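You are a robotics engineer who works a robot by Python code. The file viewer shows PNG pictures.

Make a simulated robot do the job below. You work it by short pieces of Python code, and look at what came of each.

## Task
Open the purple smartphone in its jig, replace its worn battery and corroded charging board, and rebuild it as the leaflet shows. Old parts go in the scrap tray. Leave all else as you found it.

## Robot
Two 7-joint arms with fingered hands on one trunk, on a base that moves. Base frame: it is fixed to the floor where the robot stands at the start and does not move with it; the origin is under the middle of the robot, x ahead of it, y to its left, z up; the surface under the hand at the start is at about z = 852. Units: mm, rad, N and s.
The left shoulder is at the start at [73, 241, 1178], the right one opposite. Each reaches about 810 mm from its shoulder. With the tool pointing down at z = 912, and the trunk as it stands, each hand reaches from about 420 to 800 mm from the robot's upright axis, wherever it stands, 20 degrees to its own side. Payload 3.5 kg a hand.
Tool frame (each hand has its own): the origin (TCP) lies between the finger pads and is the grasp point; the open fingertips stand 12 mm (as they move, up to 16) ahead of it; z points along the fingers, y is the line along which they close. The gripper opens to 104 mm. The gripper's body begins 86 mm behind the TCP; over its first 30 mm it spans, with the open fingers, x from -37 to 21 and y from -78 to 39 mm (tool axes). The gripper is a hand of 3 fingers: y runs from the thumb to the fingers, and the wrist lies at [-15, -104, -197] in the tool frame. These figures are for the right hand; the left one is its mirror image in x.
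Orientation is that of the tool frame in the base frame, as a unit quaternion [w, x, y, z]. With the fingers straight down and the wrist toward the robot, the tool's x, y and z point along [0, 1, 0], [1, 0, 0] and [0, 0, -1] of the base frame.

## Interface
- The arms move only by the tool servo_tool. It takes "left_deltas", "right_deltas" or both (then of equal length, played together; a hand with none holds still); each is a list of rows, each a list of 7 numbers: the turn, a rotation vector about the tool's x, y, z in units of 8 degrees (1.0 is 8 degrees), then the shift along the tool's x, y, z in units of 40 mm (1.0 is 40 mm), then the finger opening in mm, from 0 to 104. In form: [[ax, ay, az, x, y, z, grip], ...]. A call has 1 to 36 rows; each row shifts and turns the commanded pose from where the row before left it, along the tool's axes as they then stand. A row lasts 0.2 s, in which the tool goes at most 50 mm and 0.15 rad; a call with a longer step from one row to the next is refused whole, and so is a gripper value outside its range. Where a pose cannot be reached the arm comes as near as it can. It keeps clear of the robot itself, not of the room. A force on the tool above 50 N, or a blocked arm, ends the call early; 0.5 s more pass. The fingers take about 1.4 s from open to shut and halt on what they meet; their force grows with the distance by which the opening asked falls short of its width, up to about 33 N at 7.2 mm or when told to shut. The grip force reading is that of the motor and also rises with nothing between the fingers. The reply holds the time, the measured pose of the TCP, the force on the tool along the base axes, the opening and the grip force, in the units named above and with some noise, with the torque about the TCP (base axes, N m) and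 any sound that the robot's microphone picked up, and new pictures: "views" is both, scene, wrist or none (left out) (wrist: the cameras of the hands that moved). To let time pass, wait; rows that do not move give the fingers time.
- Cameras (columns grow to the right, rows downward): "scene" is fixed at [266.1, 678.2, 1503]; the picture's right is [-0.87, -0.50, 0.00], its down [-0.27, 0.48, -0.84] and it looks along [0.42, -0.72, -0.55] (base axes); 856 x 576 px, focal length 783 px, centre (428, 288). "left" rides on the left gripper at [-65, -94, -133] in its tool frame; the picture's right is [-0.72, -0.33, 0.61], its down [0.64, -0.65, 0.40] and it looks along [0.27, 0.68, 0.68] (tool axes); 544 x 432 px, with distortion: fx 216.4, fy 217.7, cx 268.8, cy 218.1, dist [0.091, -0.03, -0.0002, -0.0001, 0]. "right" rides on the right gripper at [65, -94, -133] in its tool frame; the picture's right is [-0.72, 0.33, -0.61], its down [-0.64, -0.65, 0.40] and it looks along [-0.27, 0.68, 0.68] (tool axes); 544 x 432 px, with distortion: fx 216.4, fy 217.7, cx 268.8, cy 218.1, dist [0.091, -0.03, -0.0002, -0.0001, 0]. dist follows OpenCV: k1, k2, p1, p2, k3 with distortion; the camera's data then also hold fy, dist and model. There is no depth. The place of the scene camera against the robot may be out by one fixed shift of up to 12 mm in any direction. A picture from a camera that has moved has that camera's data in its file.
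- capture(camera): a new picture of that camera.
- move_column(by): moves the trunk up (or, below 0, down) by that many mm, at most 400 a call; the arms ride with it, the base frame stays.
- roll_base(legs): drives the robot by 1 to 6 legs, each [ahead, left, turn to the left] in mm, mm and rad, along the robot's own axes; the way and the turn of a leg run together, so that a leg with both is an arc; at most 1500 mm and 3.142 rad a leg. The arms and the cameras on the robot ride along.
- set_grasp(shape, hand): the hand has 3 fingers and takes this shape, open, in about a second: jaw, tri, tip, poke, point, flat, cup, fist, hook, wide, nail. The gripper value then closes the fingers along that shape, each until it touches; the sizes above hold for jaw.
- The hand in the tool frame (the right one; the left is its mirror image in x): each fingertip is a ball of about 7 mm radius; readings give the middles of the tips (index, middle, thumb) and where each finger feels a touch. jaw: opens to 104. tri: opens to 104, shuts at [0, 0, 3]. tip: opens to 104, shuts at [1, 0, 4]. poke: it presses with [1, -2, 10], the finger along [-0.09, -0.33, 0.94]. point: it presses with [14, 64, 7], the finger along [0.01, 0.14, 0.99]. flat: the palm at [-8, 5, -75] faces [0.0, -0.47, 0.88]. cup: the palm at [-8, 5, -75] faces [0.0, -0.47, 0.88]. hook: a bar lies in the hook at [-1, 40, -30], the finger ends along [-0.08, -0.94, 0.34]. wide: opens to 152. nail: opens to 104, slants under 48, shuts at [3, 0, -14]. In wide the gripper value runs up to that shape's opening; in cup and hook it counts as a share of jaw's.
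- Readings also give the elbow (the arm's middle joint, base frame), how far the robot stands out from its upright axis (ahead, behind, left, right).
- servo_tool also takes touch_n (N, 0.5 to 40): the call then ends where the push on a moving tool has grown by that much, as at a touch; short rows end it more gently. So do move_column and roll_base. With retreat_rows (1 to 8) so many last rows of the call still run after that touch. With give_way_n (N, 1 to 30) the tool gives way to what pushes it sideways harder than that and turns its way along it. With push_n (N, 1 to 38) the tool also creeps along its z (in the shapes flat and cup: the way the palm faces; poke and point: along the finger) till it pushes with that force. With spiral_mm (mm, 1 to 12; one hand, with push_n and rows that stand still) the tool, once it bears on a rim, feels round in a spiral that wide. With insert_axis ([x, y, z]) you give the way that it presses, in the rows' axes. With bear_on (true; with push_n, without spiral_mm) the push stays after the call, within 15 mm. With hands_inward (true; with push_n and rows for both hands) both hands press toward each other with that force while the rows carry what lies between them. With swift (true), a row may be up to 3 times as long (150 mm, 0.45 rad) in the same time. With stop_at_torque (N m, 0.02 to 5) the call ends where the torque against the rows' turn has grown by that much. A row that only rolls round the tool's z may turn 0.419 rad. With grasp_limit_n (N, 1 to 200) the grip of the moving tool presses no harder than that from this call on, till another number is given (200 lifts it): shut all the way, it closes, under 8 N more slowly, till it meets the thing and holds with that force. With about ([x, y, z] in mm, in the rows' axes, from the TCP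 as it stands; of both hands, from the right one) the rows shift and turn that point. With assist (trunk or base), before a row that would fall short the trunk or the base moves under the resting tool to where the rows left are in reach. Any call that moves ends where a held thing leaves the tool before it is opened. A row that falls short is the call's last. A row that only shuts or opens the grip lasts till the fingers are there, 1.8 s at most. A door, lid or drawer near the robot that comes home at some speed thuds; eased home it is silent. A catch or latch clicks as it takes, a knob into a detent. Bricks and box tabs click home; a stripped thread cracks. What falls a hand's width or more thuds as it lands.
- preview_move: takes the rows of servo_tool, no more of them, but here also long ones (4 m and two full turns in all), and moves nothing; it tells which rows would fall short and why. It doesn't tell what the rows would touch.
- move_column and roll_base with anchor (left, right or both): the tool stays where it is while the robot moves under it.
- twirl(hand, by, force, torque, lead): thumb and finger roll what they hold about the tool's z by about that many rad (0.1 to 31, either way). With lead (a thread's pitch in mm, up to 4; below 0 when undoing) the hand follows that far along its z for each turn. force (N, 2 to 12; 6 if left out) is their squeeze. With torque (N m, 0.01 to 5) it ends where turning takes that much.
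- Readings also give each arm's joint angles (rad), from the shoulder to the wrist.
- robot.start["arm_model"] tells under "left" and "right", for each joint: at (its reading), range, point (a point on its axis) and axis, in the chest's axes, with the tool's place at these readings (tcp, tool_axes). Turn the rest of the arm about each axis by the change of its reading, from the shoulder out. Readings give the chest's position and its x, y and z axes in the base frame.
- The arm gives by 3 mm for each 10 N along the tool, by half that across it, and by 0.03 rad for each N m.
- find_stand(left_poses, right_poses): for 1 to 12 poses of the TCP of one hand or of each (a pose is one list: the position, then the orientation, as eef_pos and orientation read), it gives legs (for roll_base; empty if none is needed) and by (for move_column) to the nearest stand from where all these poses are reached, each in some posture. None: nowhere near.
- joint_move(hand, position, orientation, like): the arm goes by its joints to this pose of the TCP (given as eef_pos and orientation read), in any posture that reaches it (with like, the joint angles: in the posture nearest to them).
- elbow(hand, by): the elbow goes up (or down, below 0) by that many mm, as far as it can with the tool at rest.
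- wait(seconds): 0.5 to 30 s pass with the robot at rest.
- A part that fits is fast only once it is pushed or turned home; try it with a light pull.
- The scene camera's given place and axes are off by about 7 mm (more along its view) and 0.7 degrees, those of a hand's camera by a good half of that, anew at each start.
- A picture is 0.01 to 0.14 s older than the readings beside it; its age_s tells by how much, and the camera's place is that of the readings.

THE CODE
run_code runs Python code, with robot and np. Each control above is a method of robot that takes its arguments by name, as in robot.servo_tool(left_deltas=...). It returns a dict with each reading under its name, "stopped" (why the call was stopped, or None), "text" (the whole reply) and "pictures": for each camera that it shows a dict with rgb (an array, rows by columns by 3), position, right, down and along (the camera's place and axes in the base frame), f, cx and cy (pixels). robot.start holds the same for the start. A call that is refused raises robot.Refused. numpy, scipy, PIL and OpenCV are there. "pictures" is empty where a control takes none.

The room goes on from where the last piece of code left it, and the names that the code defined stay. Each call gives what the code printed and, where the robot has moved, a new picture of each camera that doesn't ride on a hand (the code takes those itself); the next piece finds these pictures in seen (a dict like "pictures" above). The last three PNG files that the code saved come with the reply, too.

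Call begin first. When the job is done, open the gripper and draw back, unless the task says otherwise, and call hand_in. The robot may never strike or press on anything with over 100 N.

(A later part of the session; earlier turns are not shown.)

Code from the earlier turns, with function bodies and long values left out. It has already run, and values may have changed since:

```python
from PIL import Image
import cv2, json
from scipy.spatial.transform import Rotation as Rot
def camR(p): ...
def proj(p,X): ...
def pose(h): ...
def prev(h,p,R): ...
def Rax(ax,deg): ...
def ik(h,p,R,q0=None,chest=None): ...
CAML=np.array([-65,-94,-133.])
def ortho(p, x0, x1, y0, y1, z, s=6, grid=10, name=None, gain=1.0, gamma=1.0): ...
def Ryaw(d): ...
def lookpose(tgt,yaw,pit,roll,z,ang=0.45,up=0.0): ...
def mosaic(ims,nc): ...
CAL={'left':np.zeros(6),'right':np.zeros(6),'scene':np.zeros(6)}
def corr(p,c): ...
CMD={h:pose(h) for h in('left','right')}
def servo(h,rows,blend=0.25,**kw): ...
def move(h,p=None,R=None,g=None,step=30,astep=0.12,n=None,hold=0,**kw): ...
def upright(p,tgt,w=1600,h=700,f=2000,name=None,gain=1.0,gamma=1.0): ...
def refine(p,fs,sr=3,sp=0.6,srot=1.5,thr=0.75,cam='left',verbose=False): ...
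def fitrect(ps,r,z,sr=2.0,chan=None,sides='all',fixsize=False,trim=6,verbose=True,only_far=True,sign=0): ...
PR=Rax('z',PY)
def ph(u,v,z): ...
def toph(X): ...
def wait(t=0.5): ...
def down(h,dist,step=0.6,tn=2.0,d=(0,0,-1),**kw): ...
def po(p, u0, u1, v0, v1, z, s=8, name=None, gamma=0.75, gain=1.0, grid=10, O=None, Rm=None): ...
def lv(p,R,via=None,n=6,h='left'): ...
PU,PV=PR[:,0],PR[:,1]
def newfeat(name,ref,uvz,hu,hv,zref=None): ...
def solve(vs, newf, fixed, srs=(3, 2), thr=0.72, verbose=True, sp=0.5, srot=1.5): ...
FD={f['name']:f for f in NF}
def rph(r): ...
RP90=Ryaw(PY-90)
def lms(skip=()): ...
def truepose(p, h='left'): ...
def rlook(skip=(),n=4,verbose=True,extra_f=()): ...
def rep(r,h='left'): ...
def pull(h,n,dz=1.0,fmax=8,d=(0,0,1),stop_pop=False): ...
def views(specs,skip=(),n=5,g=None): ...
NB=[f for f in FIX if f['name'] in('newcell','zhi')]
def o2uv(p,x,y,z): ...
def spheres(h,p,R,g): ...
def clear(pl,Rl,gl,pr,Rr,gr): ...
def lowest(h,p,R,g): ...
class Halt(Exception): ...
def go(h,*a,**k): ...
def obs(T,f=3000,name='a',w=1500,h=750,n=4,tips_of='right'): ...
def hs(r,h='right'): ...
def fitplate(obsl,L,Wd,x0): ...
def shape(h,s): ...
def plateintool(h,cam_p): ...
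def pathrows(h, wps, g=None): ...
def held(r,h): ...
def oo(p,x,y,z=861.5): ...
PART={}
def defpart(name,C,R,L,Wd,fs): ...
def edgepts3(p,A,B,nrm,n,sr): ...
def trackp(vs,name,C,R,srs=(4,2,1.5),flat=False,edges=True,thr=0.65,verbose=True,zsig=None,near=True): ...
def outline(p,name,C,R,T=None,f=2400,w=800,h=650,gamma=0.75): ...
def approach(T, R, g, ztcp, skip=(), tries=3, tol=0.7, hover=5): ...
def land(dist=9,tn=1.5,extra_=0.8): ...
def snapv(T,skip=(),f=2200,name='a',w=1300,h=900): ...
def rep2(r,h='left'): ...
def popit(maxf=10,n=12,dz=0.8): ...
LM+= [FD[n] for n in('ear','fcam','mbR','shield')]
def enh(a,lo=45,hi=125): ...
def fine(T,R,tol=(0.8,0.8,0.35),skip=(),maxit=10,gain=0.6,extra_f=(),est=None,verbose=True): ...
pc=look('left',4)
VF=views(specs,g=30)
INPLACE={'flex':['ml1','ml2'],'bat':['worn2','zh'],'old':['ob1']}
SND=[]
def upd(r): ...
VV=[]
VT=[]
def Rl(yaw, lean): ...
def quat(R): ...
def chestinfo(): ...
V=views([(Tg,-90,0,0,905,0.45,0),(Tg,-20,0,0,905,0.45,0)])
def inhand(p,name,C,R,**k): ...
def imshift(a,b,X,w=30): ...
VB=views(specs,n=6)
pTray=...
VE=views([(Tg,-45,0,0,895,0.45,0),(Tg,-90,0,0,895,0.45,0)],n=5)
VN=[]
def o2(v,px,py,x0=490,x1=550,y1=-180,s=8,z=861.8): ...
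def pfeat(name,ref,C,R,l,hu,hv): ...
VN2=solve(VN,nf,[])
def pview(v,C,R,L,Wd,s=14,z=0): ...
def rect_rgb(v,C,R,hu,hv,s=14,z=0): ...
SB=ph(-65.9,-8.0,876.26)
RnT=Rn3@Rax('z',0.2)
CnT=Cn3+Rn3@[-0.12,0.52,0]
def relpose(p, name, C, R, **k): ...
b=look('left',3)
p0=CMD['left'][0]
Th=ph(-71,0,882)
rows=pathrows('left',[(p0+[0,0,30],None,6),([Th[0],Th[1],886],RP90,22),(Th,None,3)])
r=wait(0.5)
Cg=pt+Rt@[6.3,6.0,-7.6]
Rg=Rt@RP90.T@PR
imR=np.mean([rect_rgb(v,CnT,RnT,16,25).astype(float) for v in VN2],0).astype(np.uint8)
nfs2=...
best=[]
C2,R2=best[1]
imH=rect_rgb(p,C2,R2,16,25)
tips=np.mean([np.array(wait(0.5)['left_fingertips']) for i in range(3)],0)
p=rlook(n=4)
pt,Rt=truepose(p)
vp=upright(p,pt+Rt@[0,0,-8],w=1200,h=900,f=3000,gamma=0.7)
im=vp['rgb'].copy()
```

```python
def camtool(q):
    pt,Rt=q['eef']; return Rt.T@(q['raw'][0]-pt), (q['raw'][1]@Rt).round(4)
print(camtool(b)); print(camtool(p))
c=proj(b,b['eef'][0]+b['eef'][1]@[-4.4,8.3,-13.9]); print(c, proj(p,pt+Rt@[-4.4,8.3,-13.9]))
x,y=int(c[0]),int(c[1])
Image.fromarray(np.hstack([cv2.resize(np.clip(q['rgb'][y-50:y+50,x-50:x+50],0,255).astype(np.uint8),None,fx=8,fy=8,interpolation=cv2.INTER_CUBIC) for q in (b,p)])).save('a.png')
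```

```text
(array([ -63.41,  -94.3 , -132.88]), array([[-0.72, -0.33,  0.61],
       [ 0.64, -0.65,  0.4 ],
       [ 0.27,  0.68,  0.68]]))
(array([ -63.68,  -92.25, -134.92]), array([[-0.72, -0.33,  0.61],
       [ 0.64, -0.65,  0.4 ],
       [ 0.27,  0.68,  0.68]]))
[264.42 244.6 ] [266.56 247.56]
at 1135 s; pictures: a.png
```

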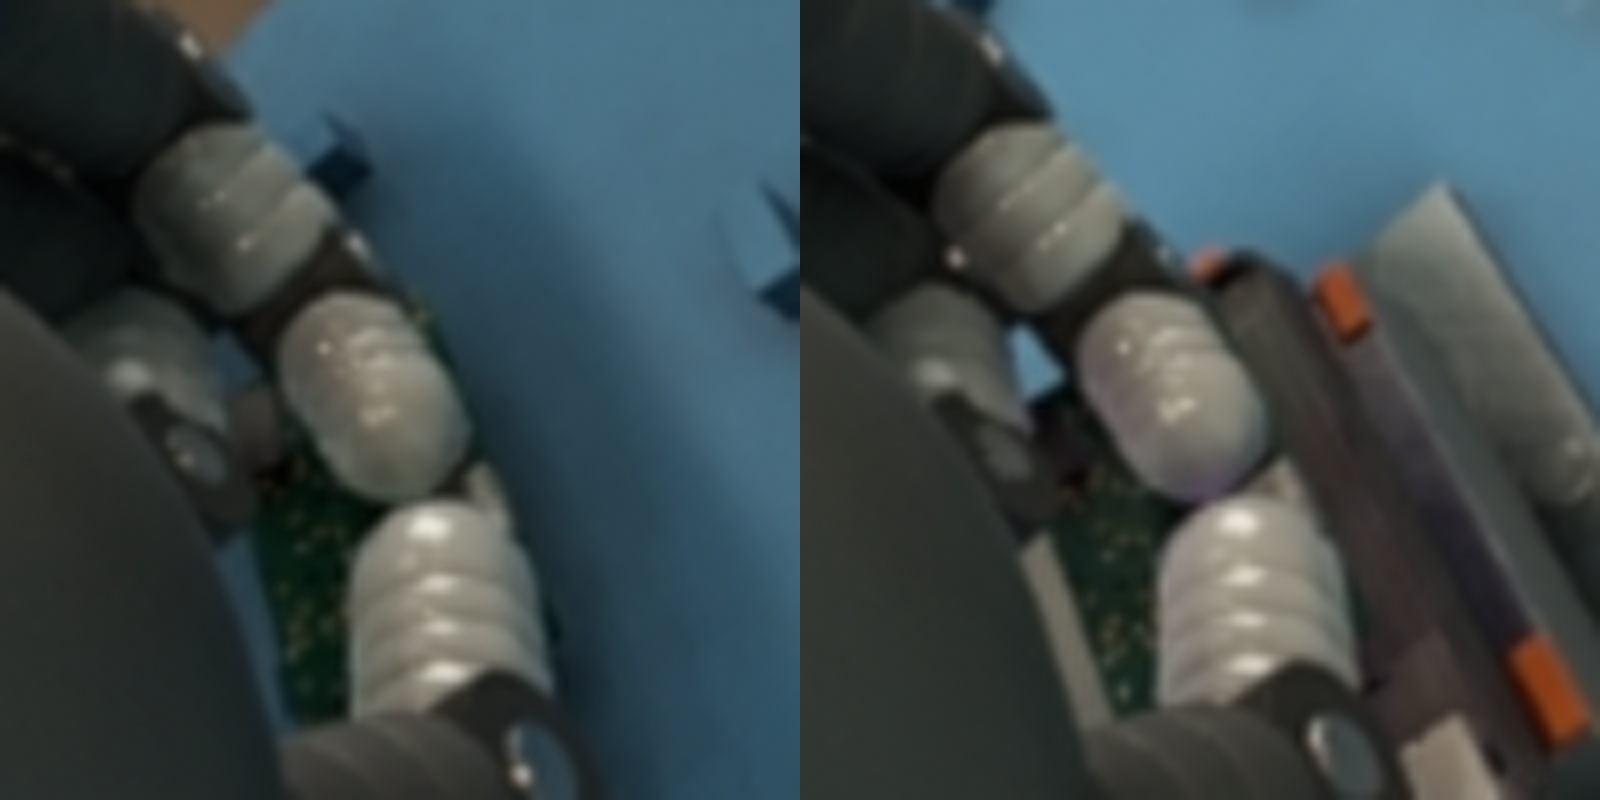

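```python
allv=list(VF)+list(VB)+list(VE)+list(VN)+list(VT)+list(VV)+list(V)+[pc,pTray,b,p]+[f['refp'] for f in LM]+[f['refp'] for f in FD.values()]
seenid=set(); ds=[];Rs=[]
for q in allv:
    if id(q['rgb']) in seenid or q.get('cam','left')!='left' or 'eef' not in q: continue
    seenid.add(id(q['rgb'])); q0=corr(q,CAL['left']); pt,Rt=q['eef']
    d=Rt.T@(q0['position']-pt)
    if np.linalg.norm(d-CAML)<15: ds.append(d); Rs.append(camR(q0)@Rt)
ds=np.array(ds); print(len(ds),ds.mean(0),ds.std(0)); print(ds.round(1)[:25].tolist())
RCT=Rot.from_matrix(np.array(Rs)).mean().as_matrix(); print(np.degrees((Rot.from_matrix(np.array(Rs))*Rot.from_matrix(RCT).inv()).as_rotvec()).std(0))
PCT=ds.mean(0)
def truepose(p,h='left'):
    u,_,vt=np.linalg.svd(camR(p)); Rt=(u@vt).T@RCT
    return p['position']-Rt@PCT,Rt
pt,Rt=truepose(p); print(toph(pt),toph(CMD['left'][0]),toph(pose('left')[0]))
print('usb in tool',[Rt.T@(C_+R_@[-9.3,8.2,0]-pt) for C_,R_ in best])
```

```text
33 [ -66.75  -92.14 -133.14] [1.24 1.04 0.87]
[[-66.5, -92.9, -132.8], [-68.6, -91.8, -132.6], [-65.5, -91.4, -134.0], [-68.1, -93.0, -132.7], [-69.0, -93.7, -133.7], [-67.0, -92.4, -132.8], [-64.4, -92.0, -130.9], [-66.2, -93.0, -132.6], [-67.3, -93.1, -132.4], [-66.0, -90.9, -133.8], [-64.8, -89.1, -132.7], [-67.6, -92.0, -133.0], [-67.0, -90.6, -132.5], [-66.6, -91.8, -134.4], [-65.1, -92.2, -130.8], [-66.9, -92.6, -132.0], [-66.5, -92.0, -132.6], [-69.2, -92.0, -134.2], [-66.0, -91.2, -132.6], [-67.6, -92.1, -134.0], [-67.6, -92.2, -134.1], [-67.2, -93.5, -134.0], [-64.6, -92.5, -132.8], [-64.9, -90.5, -134.8], [-66.6, -93.5, -133.1]]
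[0.08 0.07 0.08]
[-69.55   1.56 882.69] [-71.  -0. 882.] [-71.79   2.17 881.6 ]
usb in tool [array([-3.45,  0.55, -4.41]), array([-3.82,  0.15, -4.96]), array([-4.29, -0.31, -5.64])]
at 1135 s; pictures: none, as the robot has not moved
```

```python
nf=[newfeat('clipNR',VB[2],(-84,-24.5,873.5),4.5,7),newfeat('clipNL',VB[2],(-84,24.7,873.5),4.5,7),newfeat('clipRN',VB[2],(-70,-40,873.5),7,4),newfeat('micT',VB[2],(-71,27.5,879),9,6.5)]
solve(VB+VE,nf,LM+[FD['bayA'],FD['bayB']],srs=(3,2),thr=0.65);
for f in nf: FD[f['name']]=f
INPLACE['near']=['clipNR','clipNL','clipRN','micT']
p=rlook(n=5); pt,Rt=truepose(p); print(toph(pt))
Rg2=Rt@RP90.T@PR@Rax('z',1.9)@Rax('y',-11.4); Cg2=pt+Rt@[-5.4,-1.6,-7.3]-Rg2@[-9.3,8.2,0]
C2,R2=trackp([p],'newH',Cg2,Rg2,edges=True,thr=0.6,srs=(1.5,1,1),zsig=0.1); print('  usb in tool',Rt.T@(C2+R2@[-9.3,8.2,0]-pt))
CH,RH=Rt.T@(C2-pt),Rt.T@R2
print('near edge bottom',toph(C2+R2@[-13,0,-1]),'side mid',toph(C2+R2@[-6,22,-1]),toph(C2+R2@[-6,-22,-1]))
```

```text
clipNR [-83.7  -23.78 875.15] 5 0.2
clipNL [-83.93  24.74 873.98] 3 0.15
clipRN [-69.56 -38.41 875.66] 7 0.88
micT [-70.99  27.58 879.37] 7 0.18
fixed obs 56 max d [1.28 0.77 1.6  0.79 1.19 2.96]
['ringY', 'ringW', 'clipRF', 'shield', 'clipNR'] d [ 0.4   0.57 -0.67  1.26  0.42  1.87] rms 0.15582255129088904
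[-70.1    1.65 883.13]
newH C [514.35  63.12 892.21] rel seat [ 0.36  2.68 15.95] rot [ 0.92 -6.3   2.27] nf 5 [0.96 0.86 0.92 0.89 0.94] ne 23 med 0.3
  usb in tool [-5.05 -0.93 -8.17]
near edge bottom [-78.35  -5.81 889.79] side mid [-72.3   16.44 890.91] [-70.48 -27.52 890.21]
at 1135 s; pictures: none, as the robot has not moved
```

```python
INPLACE['near']=['clipNR','micT']
RB=Rax('z',-2.1)@RP90
def boardpose(n=4,verbose=True):
    p=rlook(n=n,verbose=False); pt,Rt=truepose(p)
    C2,R2=trackp([p],'newH',pt+Rt@CH,Rt@RH,edges=True,thr=0.6,srs=(1.5,1),zsig=0.1,verbose=False)
    nb=toph(C2+R2@[-13,0,-1]); fb=toph(C2+R2@[13,0,-1])
    if verbose: print('tcp',toph(pt),'near',nb,'far',fb,'rot',Rot.from_matrix(PR.T@R2).as_euler('xyz',degrees=True).round(1))
    return p,nb,fb,C2,R2
p,nb,fb,_,_=boardpose()
go('left',CMD['left'][0]+PR@[0,-2.2,-9],RB,step=3,hold=2,blend=0)
for k in range(5):
    p,nb,fb,C2,R2=boardpose()
    e=np.array([-78.3-nb[0],-8.0-(nb[1]+fb[1])/2,878.6-nb[2]])
    if np.abs(e[:2]).max()<0.35: break
    go('left',CMD['left'][0]+PR@(e*[.8,.8,.6]),hold=2,blend=0)
Image.fromarray(outline(p,'newH',C2,R2,f=2600,w=1200,h=900)).save('a.png')
```

```text
tcp [-69.53   1.55 882.68] near [-77.77  -5.98 889.25] far [-51.98  -4.81 892.29] rot [ 1.2 -6.7  2.6]
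tcp [-69.96  -1.53 872.76] near [-78.49  -8.64 878.87] far [-52.8   -8.19 882.83] rot [ 1.8 -8.8  1. ]
tcp [-69.74  -0.46 873.78] near [-78.25  -7.6  880.12] far [-52.49  -7.19 883.61] rot [ 1.8 -7.7  0.9]
tcp [-69.89  -0.59 873.79] near [-78.42  -7.49 879.6 ] far [-52.83  -7.   884.17] rot [  2.  -10.1   1.1]
tcp [-69.21  -2.36 871.43] near [-77.73  -9.51 877.74] far [-51.98  -9.09 881.31] rot [ 1.7 -7.9  0.9]
tcp [-69.76  -1.37 871.21] near [-78.55  -8.43 878.54] far [-52.61  -7.65 880.08] rot [ 3.9 -3.4  1.7]
at 1139 s; pictures: scene, a.png
```

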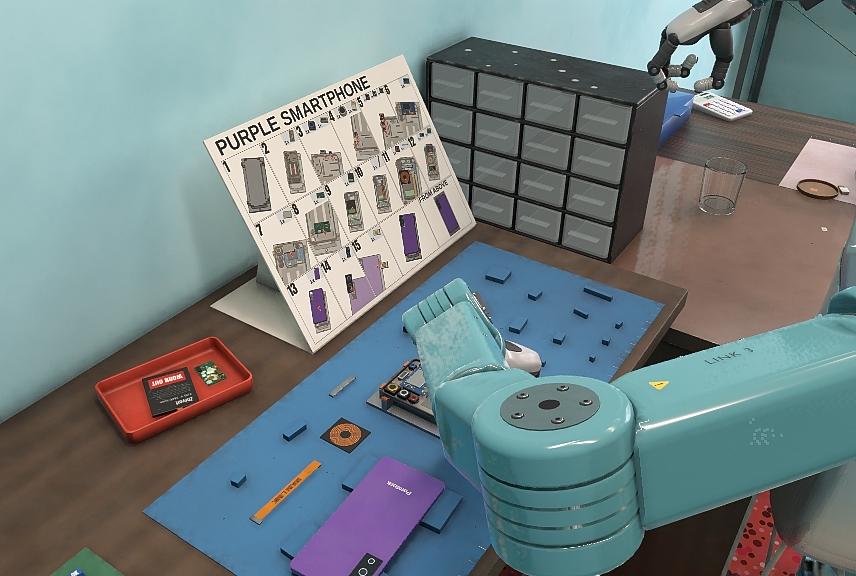

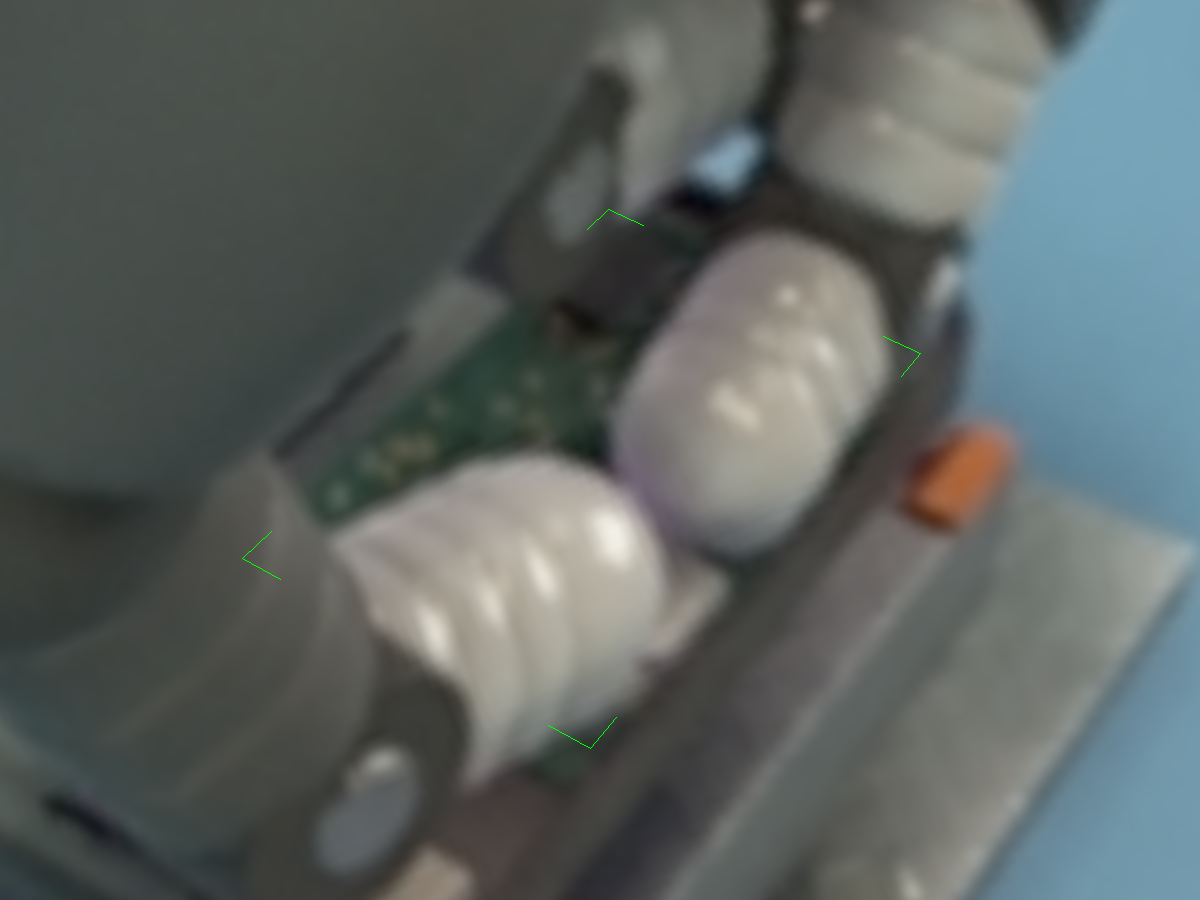

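```python
r=down('left',5,step=0.4,tn=1.5,blend=0); rep(r)
r=wait(0.5); rep(r)
p,nb,fb,C2,R2=boardpose()
Image.fromarray(outline(p,'newH',SB,PR,f=2600,w=1200,h=900)).save('a.png')
imH=rect_rgb(p,SB,PR,18,27); cv2.rectangle(imH,(70,70),(49*14,31*14),(255,0,0),1)
imR=np.mean([rect_rgb(v,CnT,RnT,18,27).astype(float) for v in VN2],0).astype(np.uint8); cv2.rectangle(imR,(70,70),(49*14,31*14),(255,0,0),1)
Image.fromarray(np.hstack([np.clip(imH*1.4,0,255).astype(np.uint8),imR])).save('b.png')
```

```text
STOPPED: stopped in row 4 (left hand): the force on the tool changed by as much as was asked; the commanded pose now lies on the row's line, as far along as the tool got
[-72.43  -0.37 871.2 ] F [ 0.1 -0.5  0.5] gap 3.4 gf 3.0 [('idx', [-74.6, -3.0, 877.8]), ('thb', [-74.8, 5.7, 879.4])] []
[-72.43  -0.37 871.2 ] F [-0.1 -0.4  0.5] gap 3.4 gf 2.9 [('idx', [-74.2, -3.0, 877.9]), ('thb', [-73.8, 5.8, 879.1])] []
tcp [-70.29  -0.23 871.18] near [-79.48  -6.21 878.58] far [-53.52  -6.3  879.96] rot [ 0.9 -3.  -0.2]
at 1141 s; pictures: scene, a.png, b.png
```

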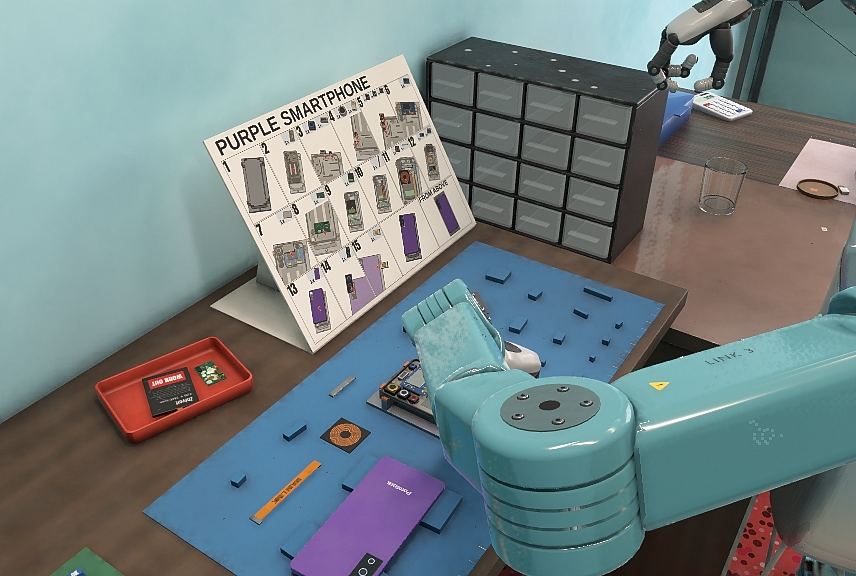

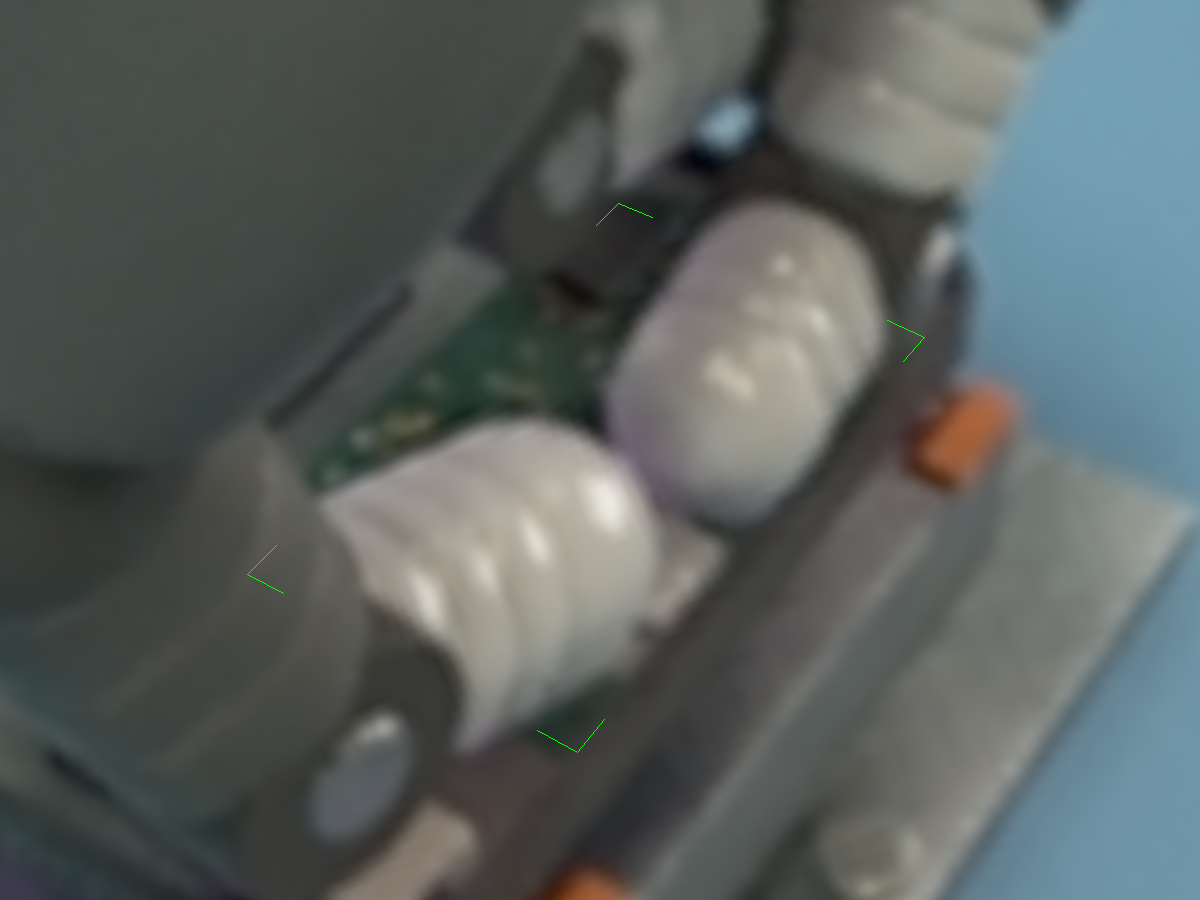

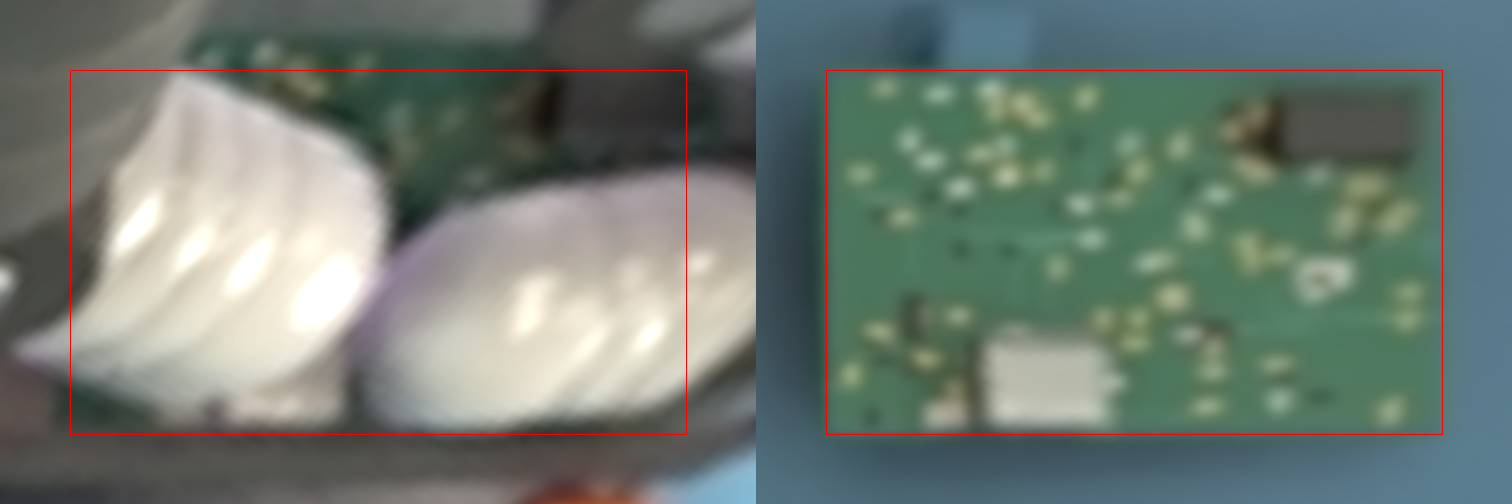

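```python
def showb(p,name='b'):
    imH=rect_rgb(p,SB,PR,18,27); cv2.rectangle(imH,(70,70),(49*14,31*14),(255,0,0),1)
    Image.fromarray(np.hstack([np.clip(imH*1.4,0,255).astype(np.uint8),imR])).save(name+'.png')
for d in ([0,-0.9,-0.4],[0,0,-0.7],[0,0,-0.7]):
    r=move('left',CMD['left'][0]+PR@np.array(d),hold=2,blend=0); rep(r)
    p=rlook(n=3,verbose=False); print('   ',toph(truepose(p)[0]))
    if r['stopped'] or r['left_mean force'][2]>3: break
p=rlook(n=5,verbose=False); showb(p)
Image.fromarray(outline(p,'newH',SB,PR,f=2600,w=1200,h=900)).save('a.png')
```

```text
[-72.32  -0.47 870.7 ] F [ 0.3 -0.1  1.5] gap 2.8 gf 2.7 [('idx', [-74.5, -3.4, 878.2]), ('thb', [-74.4, 5.4, 879.2])] []
    [-70.63  -0.1  870.97]
[-70.42  -0.35 869.5 ] F [ 0.9 -0.7  1.7] gap 3.9 gf 3.4 [('idx', [-73.0, -3.2, 877.4]), ('thb', [-71.6, 5.5, 877.5])] []
    [-70.01  -0.67 870.06]
   >> 1143.6 heard: snap
[-71.34  -1.71 869.4 ] F [2.6 0.1 2.1] gap 3.4 gf 6.6 [('idx', [-74.4, -5.4, 877.5]), ('thb', [-73.6, 4.7, 877.6])] ['heard: snap']
    [-70.04  -1.19 870.02]
at 1144 s; pictures: scene, b.png, a.png
```

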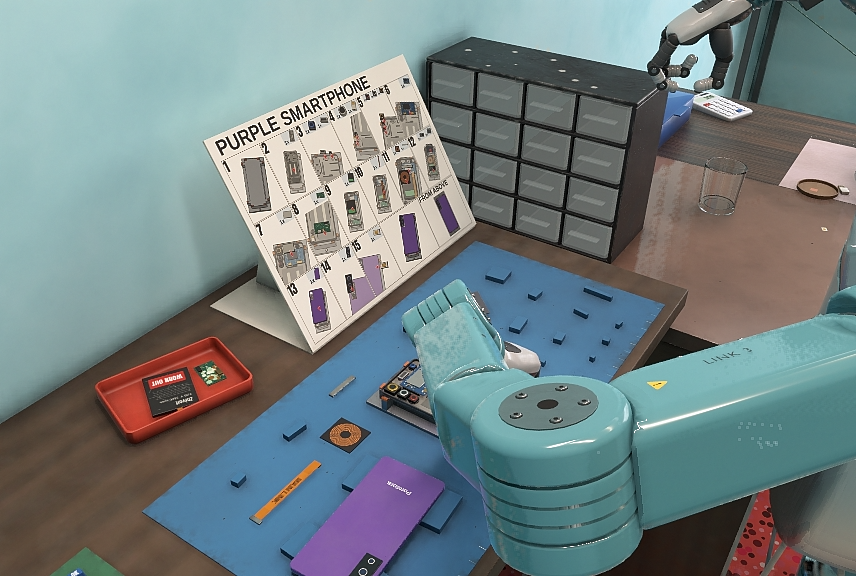

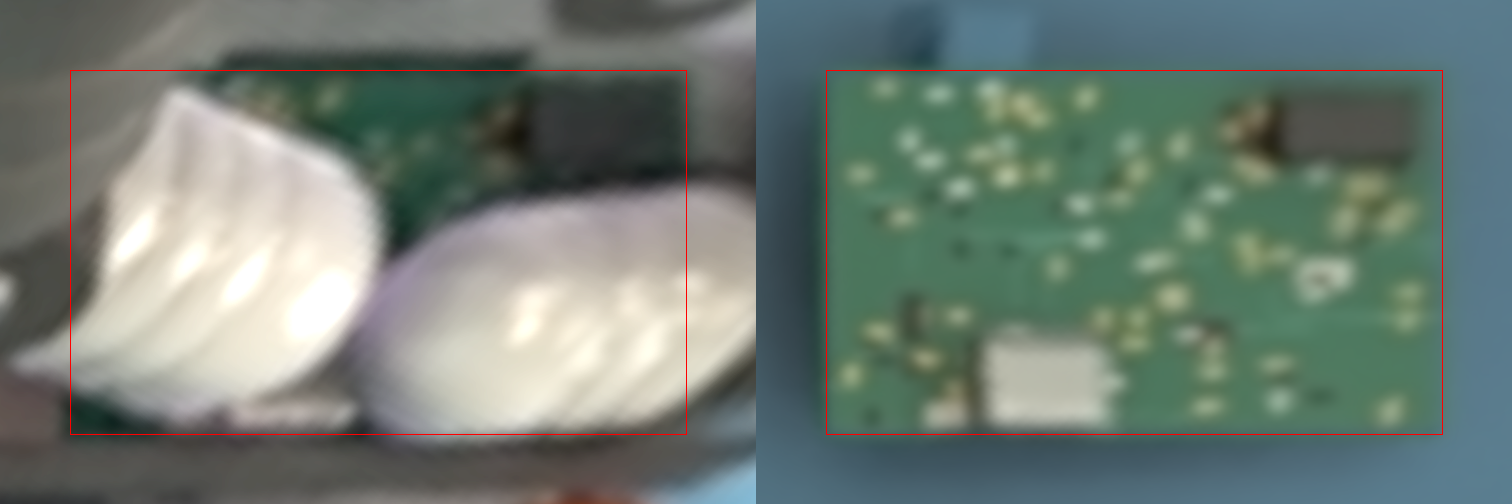

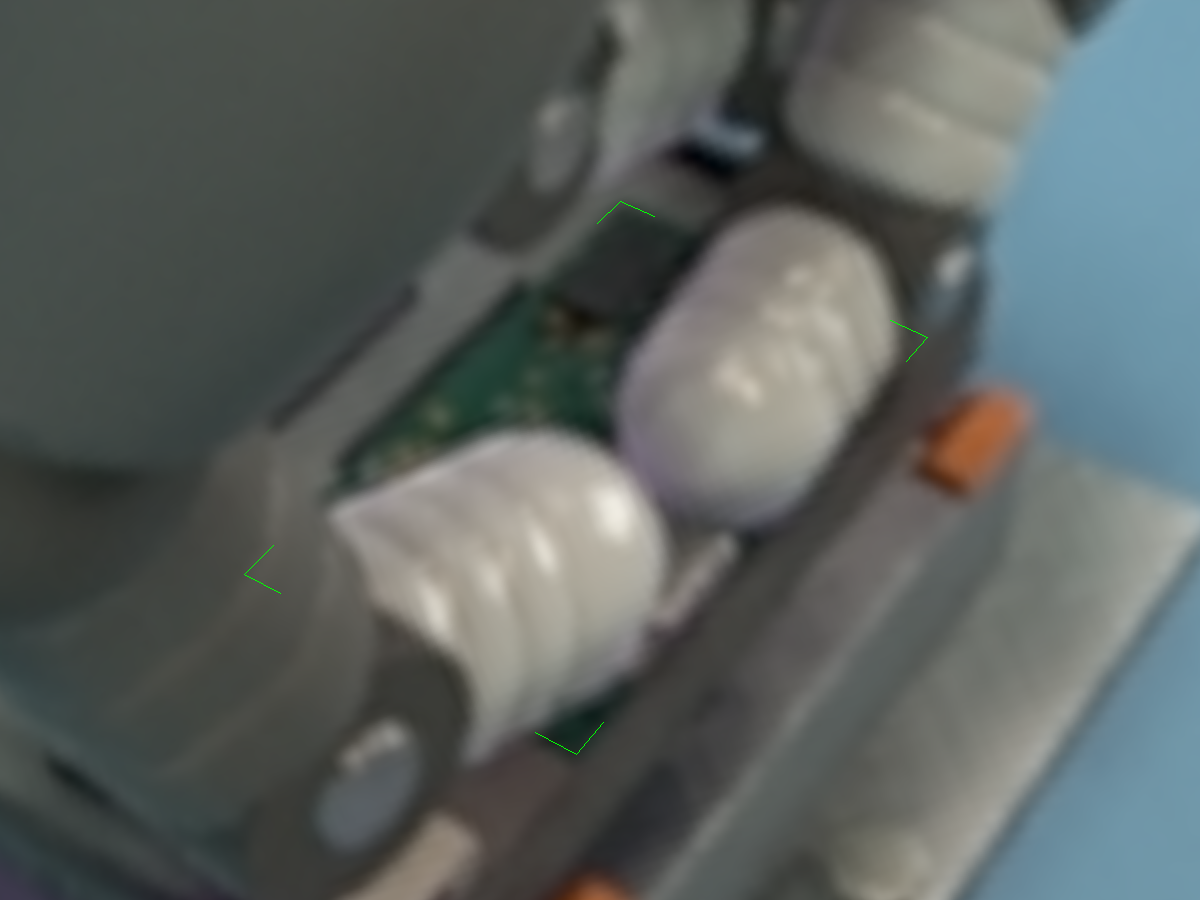

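```python
r=move('left',CMD['left'][0]+[0,0,0.6]+PU*0.4,g=10,hold=3,blend=0); rep(r)
r=go('left',CMD['left'][0]+[0,0,8],step=3); rep(r); r=go('left',CMD['left'][0]+[0,0,20],step=10)
Tg=ph(-55,-5,877)
V=views([(Tg,-90,0,0,895,0.45,0),(Tg,-30,0,0,895,0.45,0)],n=4)
NWs=trackp(V,'new',SB,PR,edges=False)
Image.fromarray(mosaic([po(v,-88,-38,-42,42,876.3,s=10) for v in V],2)).save('a.png')
print(SND)
```

```text
[-71.03  -0.28 869.4 ] F [ 0.  0. -0.] gap 10.0 gf 0.1 [] []
[-70.96  -1.38 876.2 ] F [-0.1  0.5  0.7] gap 10.0 gf 0.1 [] []
new C [513.89  60.41 876.2 ] rel seat [ 0.07 -0.06 -0.06] rot [ 0.08 -0.04 -0.05] nf 14 [0.93 0.96 0.94 0.96 0.9  0.92 0.96 0.91 0.95 0.93 0.97 0.88 0.88 0.94] ne 0 med 0.22
[(892.9, 'heard: pop'), (952.7, 'heard: pop'), (1055.5, 'heard: pop'), (1143.6, 'heard: snap')]
at 1153 s; pictures: scene, a.png
```

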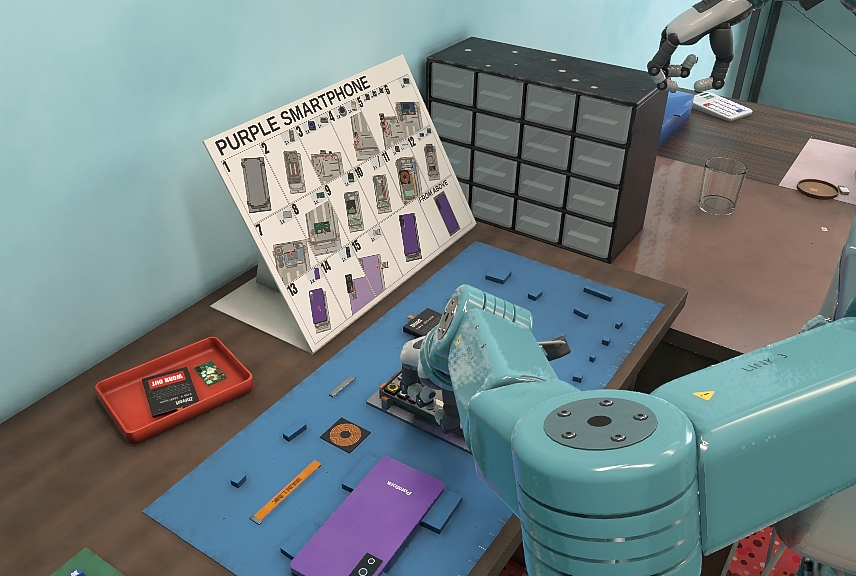

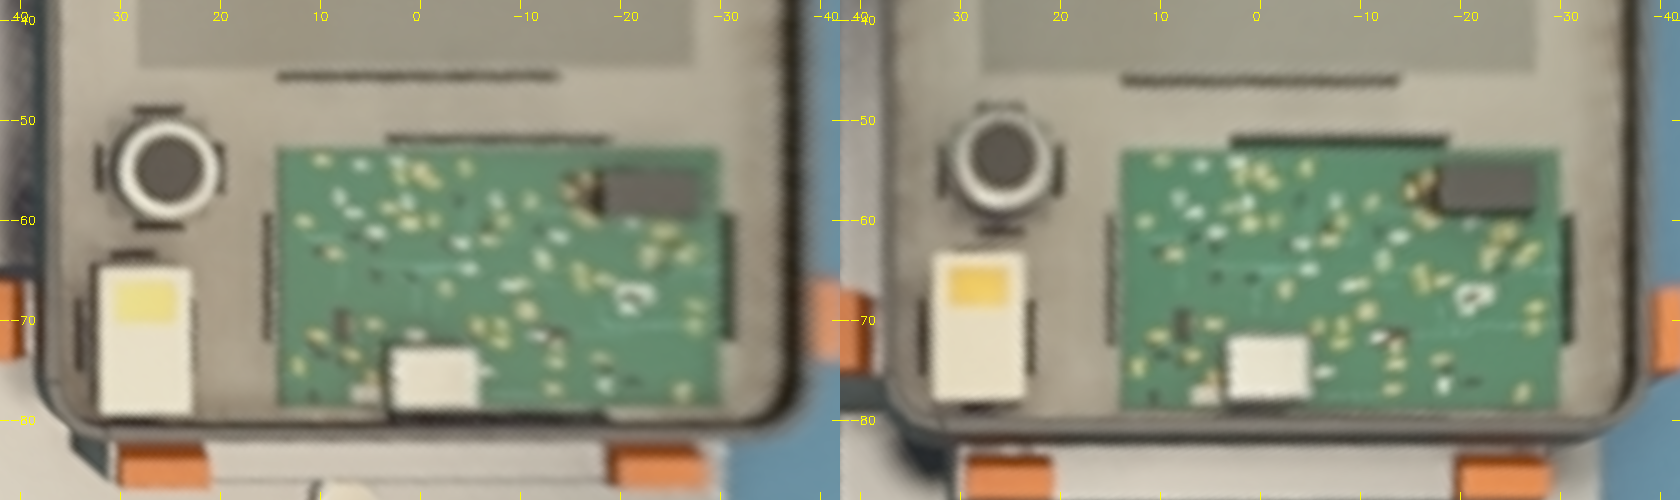

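```python
nbf=[newfeat('nb1',V[0],(-58,3,876.26),4,7),newfeat('nb2',V[0],(-68,-20,876.26),6,7)]
for f in nbf: FD[f['name']]=f
INPLACE['new']=['nb1','nb2']
go('left',CMD['left'][0]+[0,0,20],step=15)
Tb=np.array([668,-95,863.])
VNB=[]
for yaw,pit in ((-90,0),(-50,0),(-10,0),(-70,20)):
    p_,R_=lookpose(Tb,yaw,pit,0,900,0.45); print(yaw,p_,ik('left',p_,R_)[1])
    if ik('left',p_,R_)[1]<2: VNB.append(refine(lv(p_,R_,via=[0,0,8],n=5),lms(),verbose=True))
Image.fromarray(mosaic([ortho(v,620,735,-180,-25,865.5,s=5,gamma=0.75) for v in VNB],2)).save('a.png')
upright(VNB[0],Tb,w=1400,h=1000,f=1700,gamma=0.7,name='b');
print([(f['name'],f['X']) for f in NB] if isinstance(NB,list) else type(NB))
```

```text
-90 [746.5  -98.14 900.  ] 29.39485188676156
-50 [730.15 -46.94 900.  ] 0.025976807919510566
['13'] d [ 0.43  0.55 -0.05  0.65 -0.47  0.58] rms 0.043901927392803686
-10 [684.72 -18.23 900.  ] 0.016081951213086212
['ringY', 'clipLF', 'clipRF', '14', 'p14', 'p8', 'ear', 'mbR'] d [-0.03  0.2  -0.63 -2.61  0.27  0.1 ] rms 0.3365422226033952
-70 [738.12 -57.77 900.  ] 0.02568544647721035
['p13'] d [-0.24 -0.11  0.01 -0.11  0.24 -0.2 ] rms 0.014764594883583892
[('newcell', array([654.76, -63.6 , 865.45])), ('zhi', array([698.01, -61.49, 865.5 ]))]
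at 1162 s; pictures: scene, a.png, b.png
```

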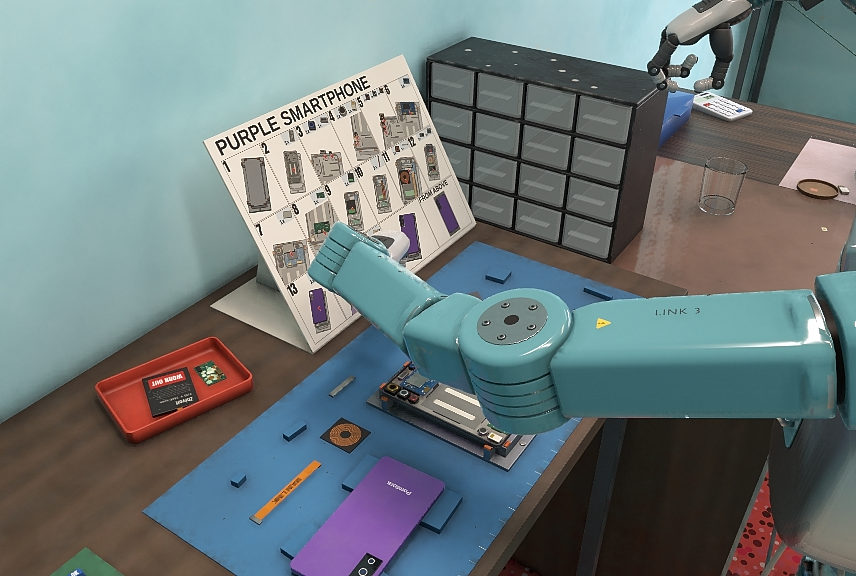

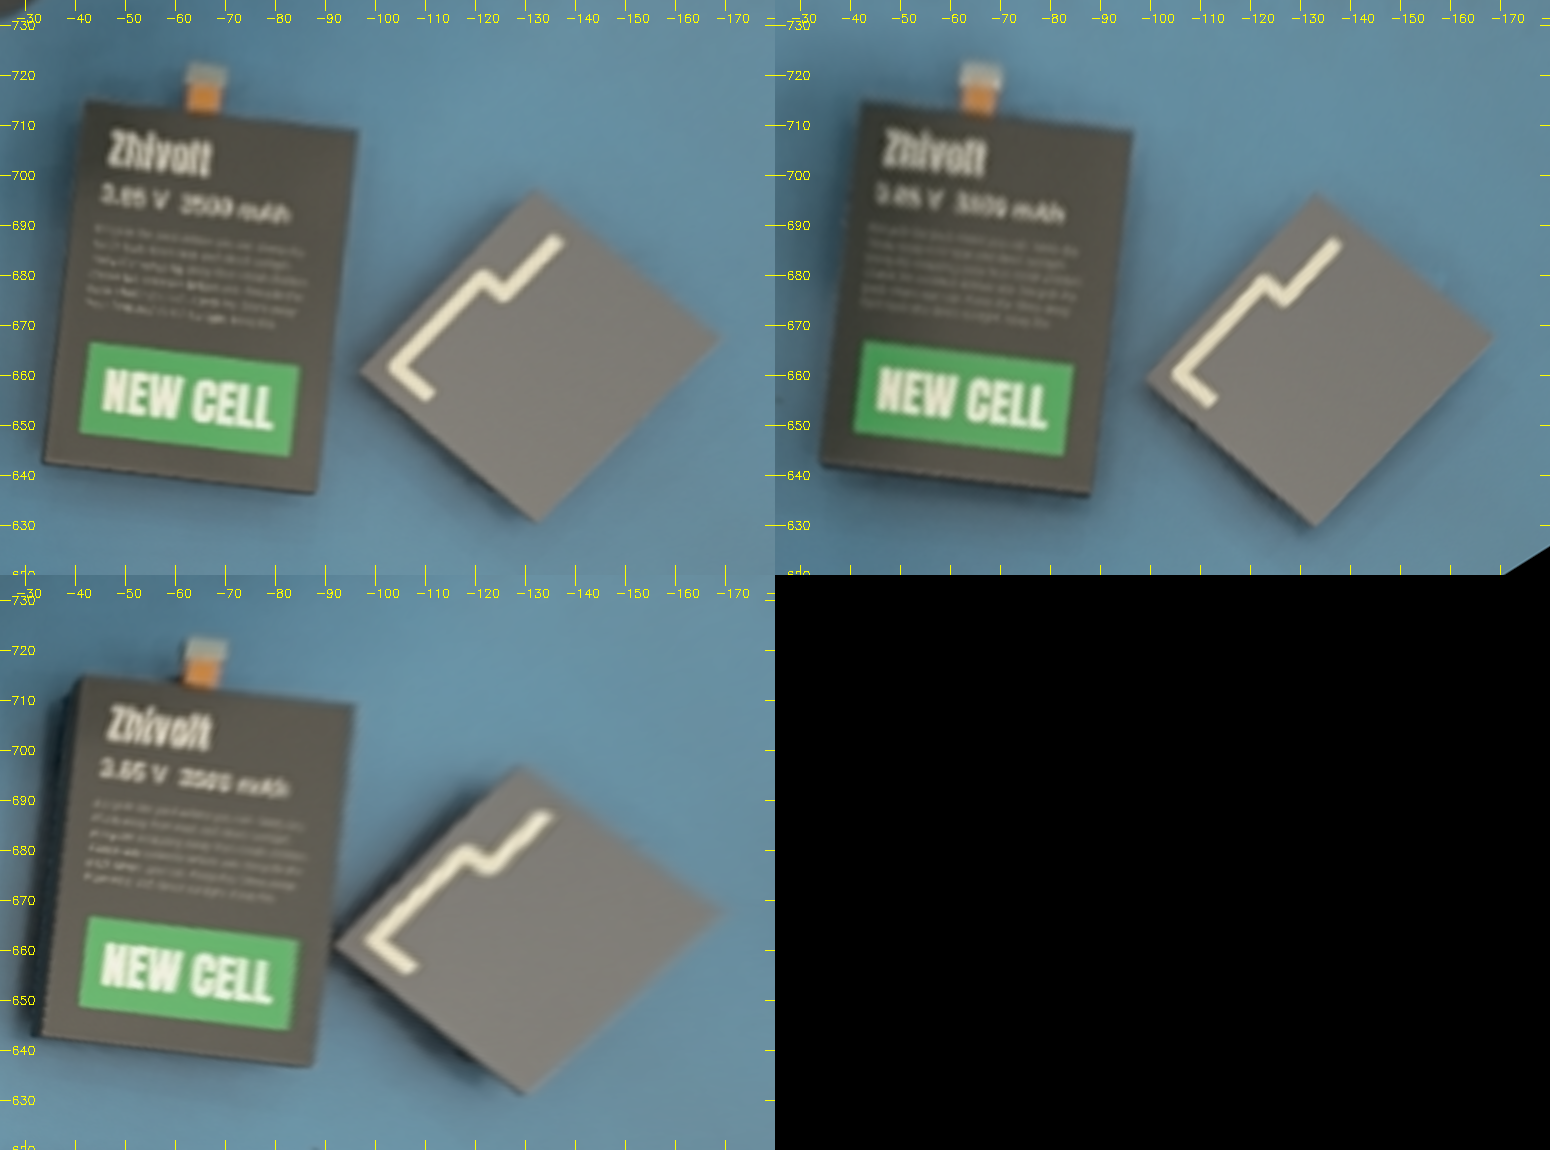

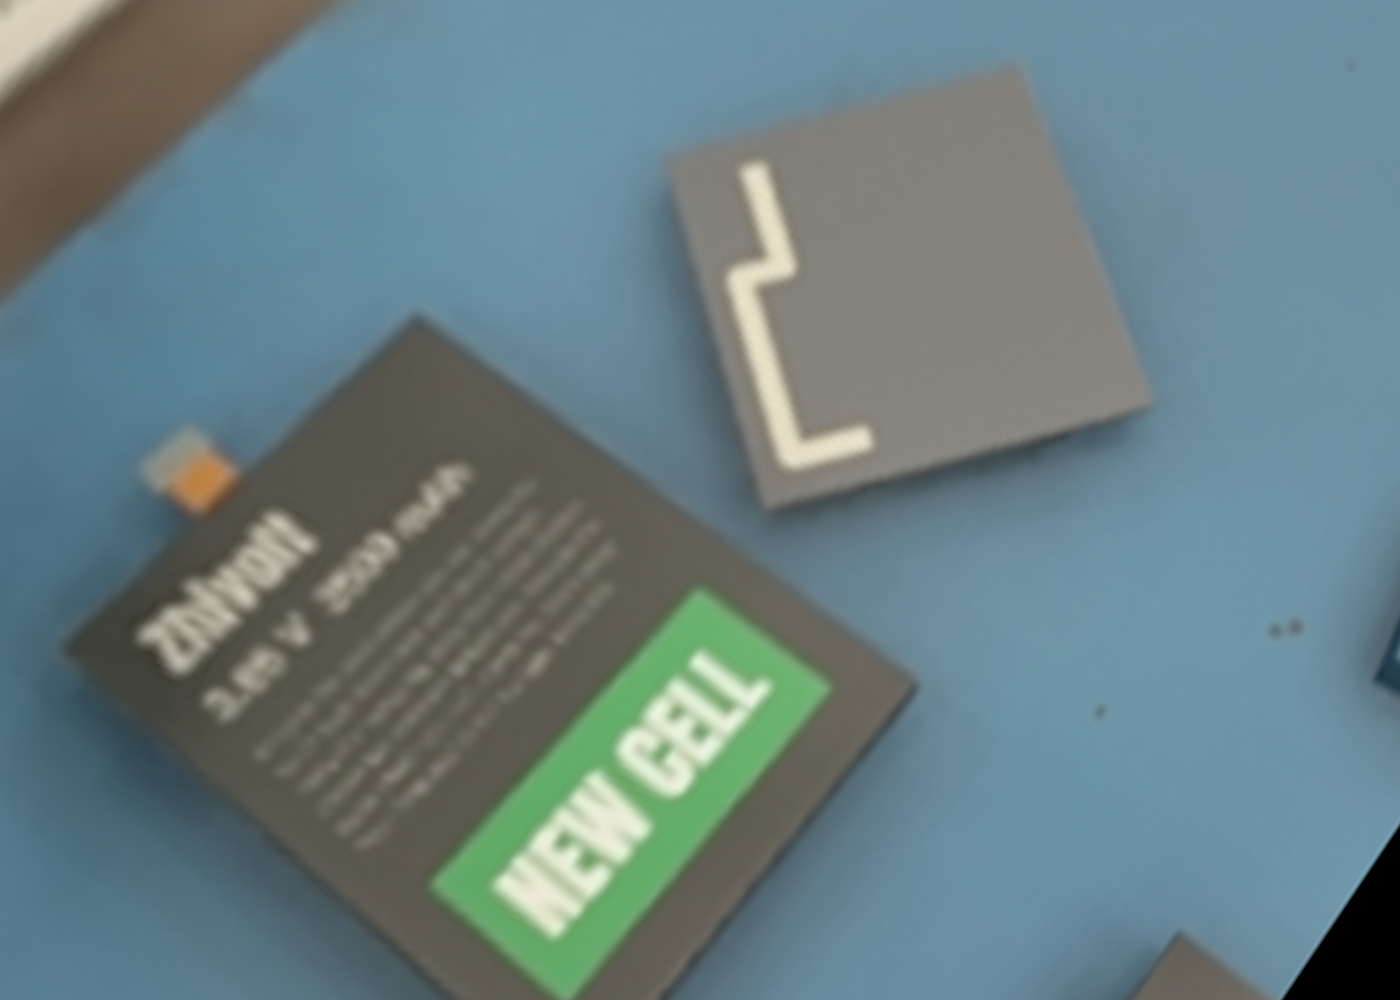

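```python
Rb0=Rax('z',-6.3); Cb0=np.array([675.8,-65.2,865.6])
nf=[pfeat('nc',VNB[0],Cb0,Rb0,(-20.5,0,0),7,18),pfeat('nz',VNB[0],Cb0,Rb0,(27,11,0),5,11),pfeat('nm',VNB[0],Cb0,Rb0,(18,2,0),3.5,18),pfeat('ncL',VNB[0],Cb0,Rb0,(-20.5,12,0),11,11),pfeat('ncR',VNB[0],Cb0,Rb0,(-20.5,-12,0),11,11),pfeat('ntx',VNB[0],Cb0,Rb0,(3,-8,0),9,12)]
VNB2=solve(VNB,nf,lms())
BN=trackp(VNB2,'bat',Cb0,Rb0,edges=False,flat=True)
r_=fitrect(VNB2,[675.8,-65.2,-6.3,73.9,55.1],nf[0]['X'][2],only_far=True); 
Cb=np.array([r_[0],r_[1],np.mean([f['X'][2] for f in nf])]); Rb=Rax('z',r_[2]); print(Cb)
AN=trackp(VNB2,'ant',np.array([664,-134.5,861.5]),Rax('z',44),srs=(5,3,2,1.5))
for sa,sb in((1,1),(1,-1),(-1,-1),(-1,1)): print(AN[0]+AN[1]@[sa*23.7,sb*25.35,0])
Image.fromarray(mosaic([outline(v,'ant',*AN,f=1500,w=620,h=600) for v in VNB2],3)).save('a.png')
print(ik('left',np.array([674,-65,860.]),Ryaw(-96)),prev('left',np.array([674,-65,890.]),Ryaw(-96)))
```

```text
nc [  83.67 -121.95  865.37] 3 0.02
nz [ 131.56 -113.13  865.4 ] 3 0.04
nm [ 122.28 -121.69  865.3 ] 3 0.02
ncL [  84.2  -109.98  865.4 ] 3 0.03
ncR [  83.13 -133.93  865.35] 3 0.02
ntx [ 106.79 -130.98  865.4 ] 3 0.03
fixed obs 11 max d [0.29 0.66 0.71 2.1  0.5  0.43]
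bat C [675.7  -65.04 865.6 ] rel seat [ 111.91 -123.    -14.5 ] rot [-0.    0.   -2.77] nf 6 [0.99 0.96 0.98 0.96 0.98 0.95] ne 0 med 0.24
rect [675.64 -65.24  -6.61  73.82  54.97] n [30, 0, 15, 44] med 0.13
[675.64 -65.24 865.37]
ant C [ 665.18 -135.    861.49] rel seat [  42.16 -182.84  -20.98] rot [-4.12  5.23 50.23] nf 6 [1.   0.99 1.   0.99 0.98 0.99] ne 132 med 0.2
[ 662.95 -100.59  857.52]
[ 699.88 -135.15  861.15]
[ 667.4  -169.4   865.47]
[ 630.48 -134.85  861.84]
(array([ 1.49,  0.2 , -1.56,  0.77,  2.06, -1.14, -1.29]), 0.005208386128756476) every row is in reach
left fingertips at the last pose, as now bent (base frame): [[669.0, -75.0, 902.0], [683.0, -61.0, 936.0], [672.0, -51.0, 904.0]]
at 1162 s; pictures: scene, a.png
```

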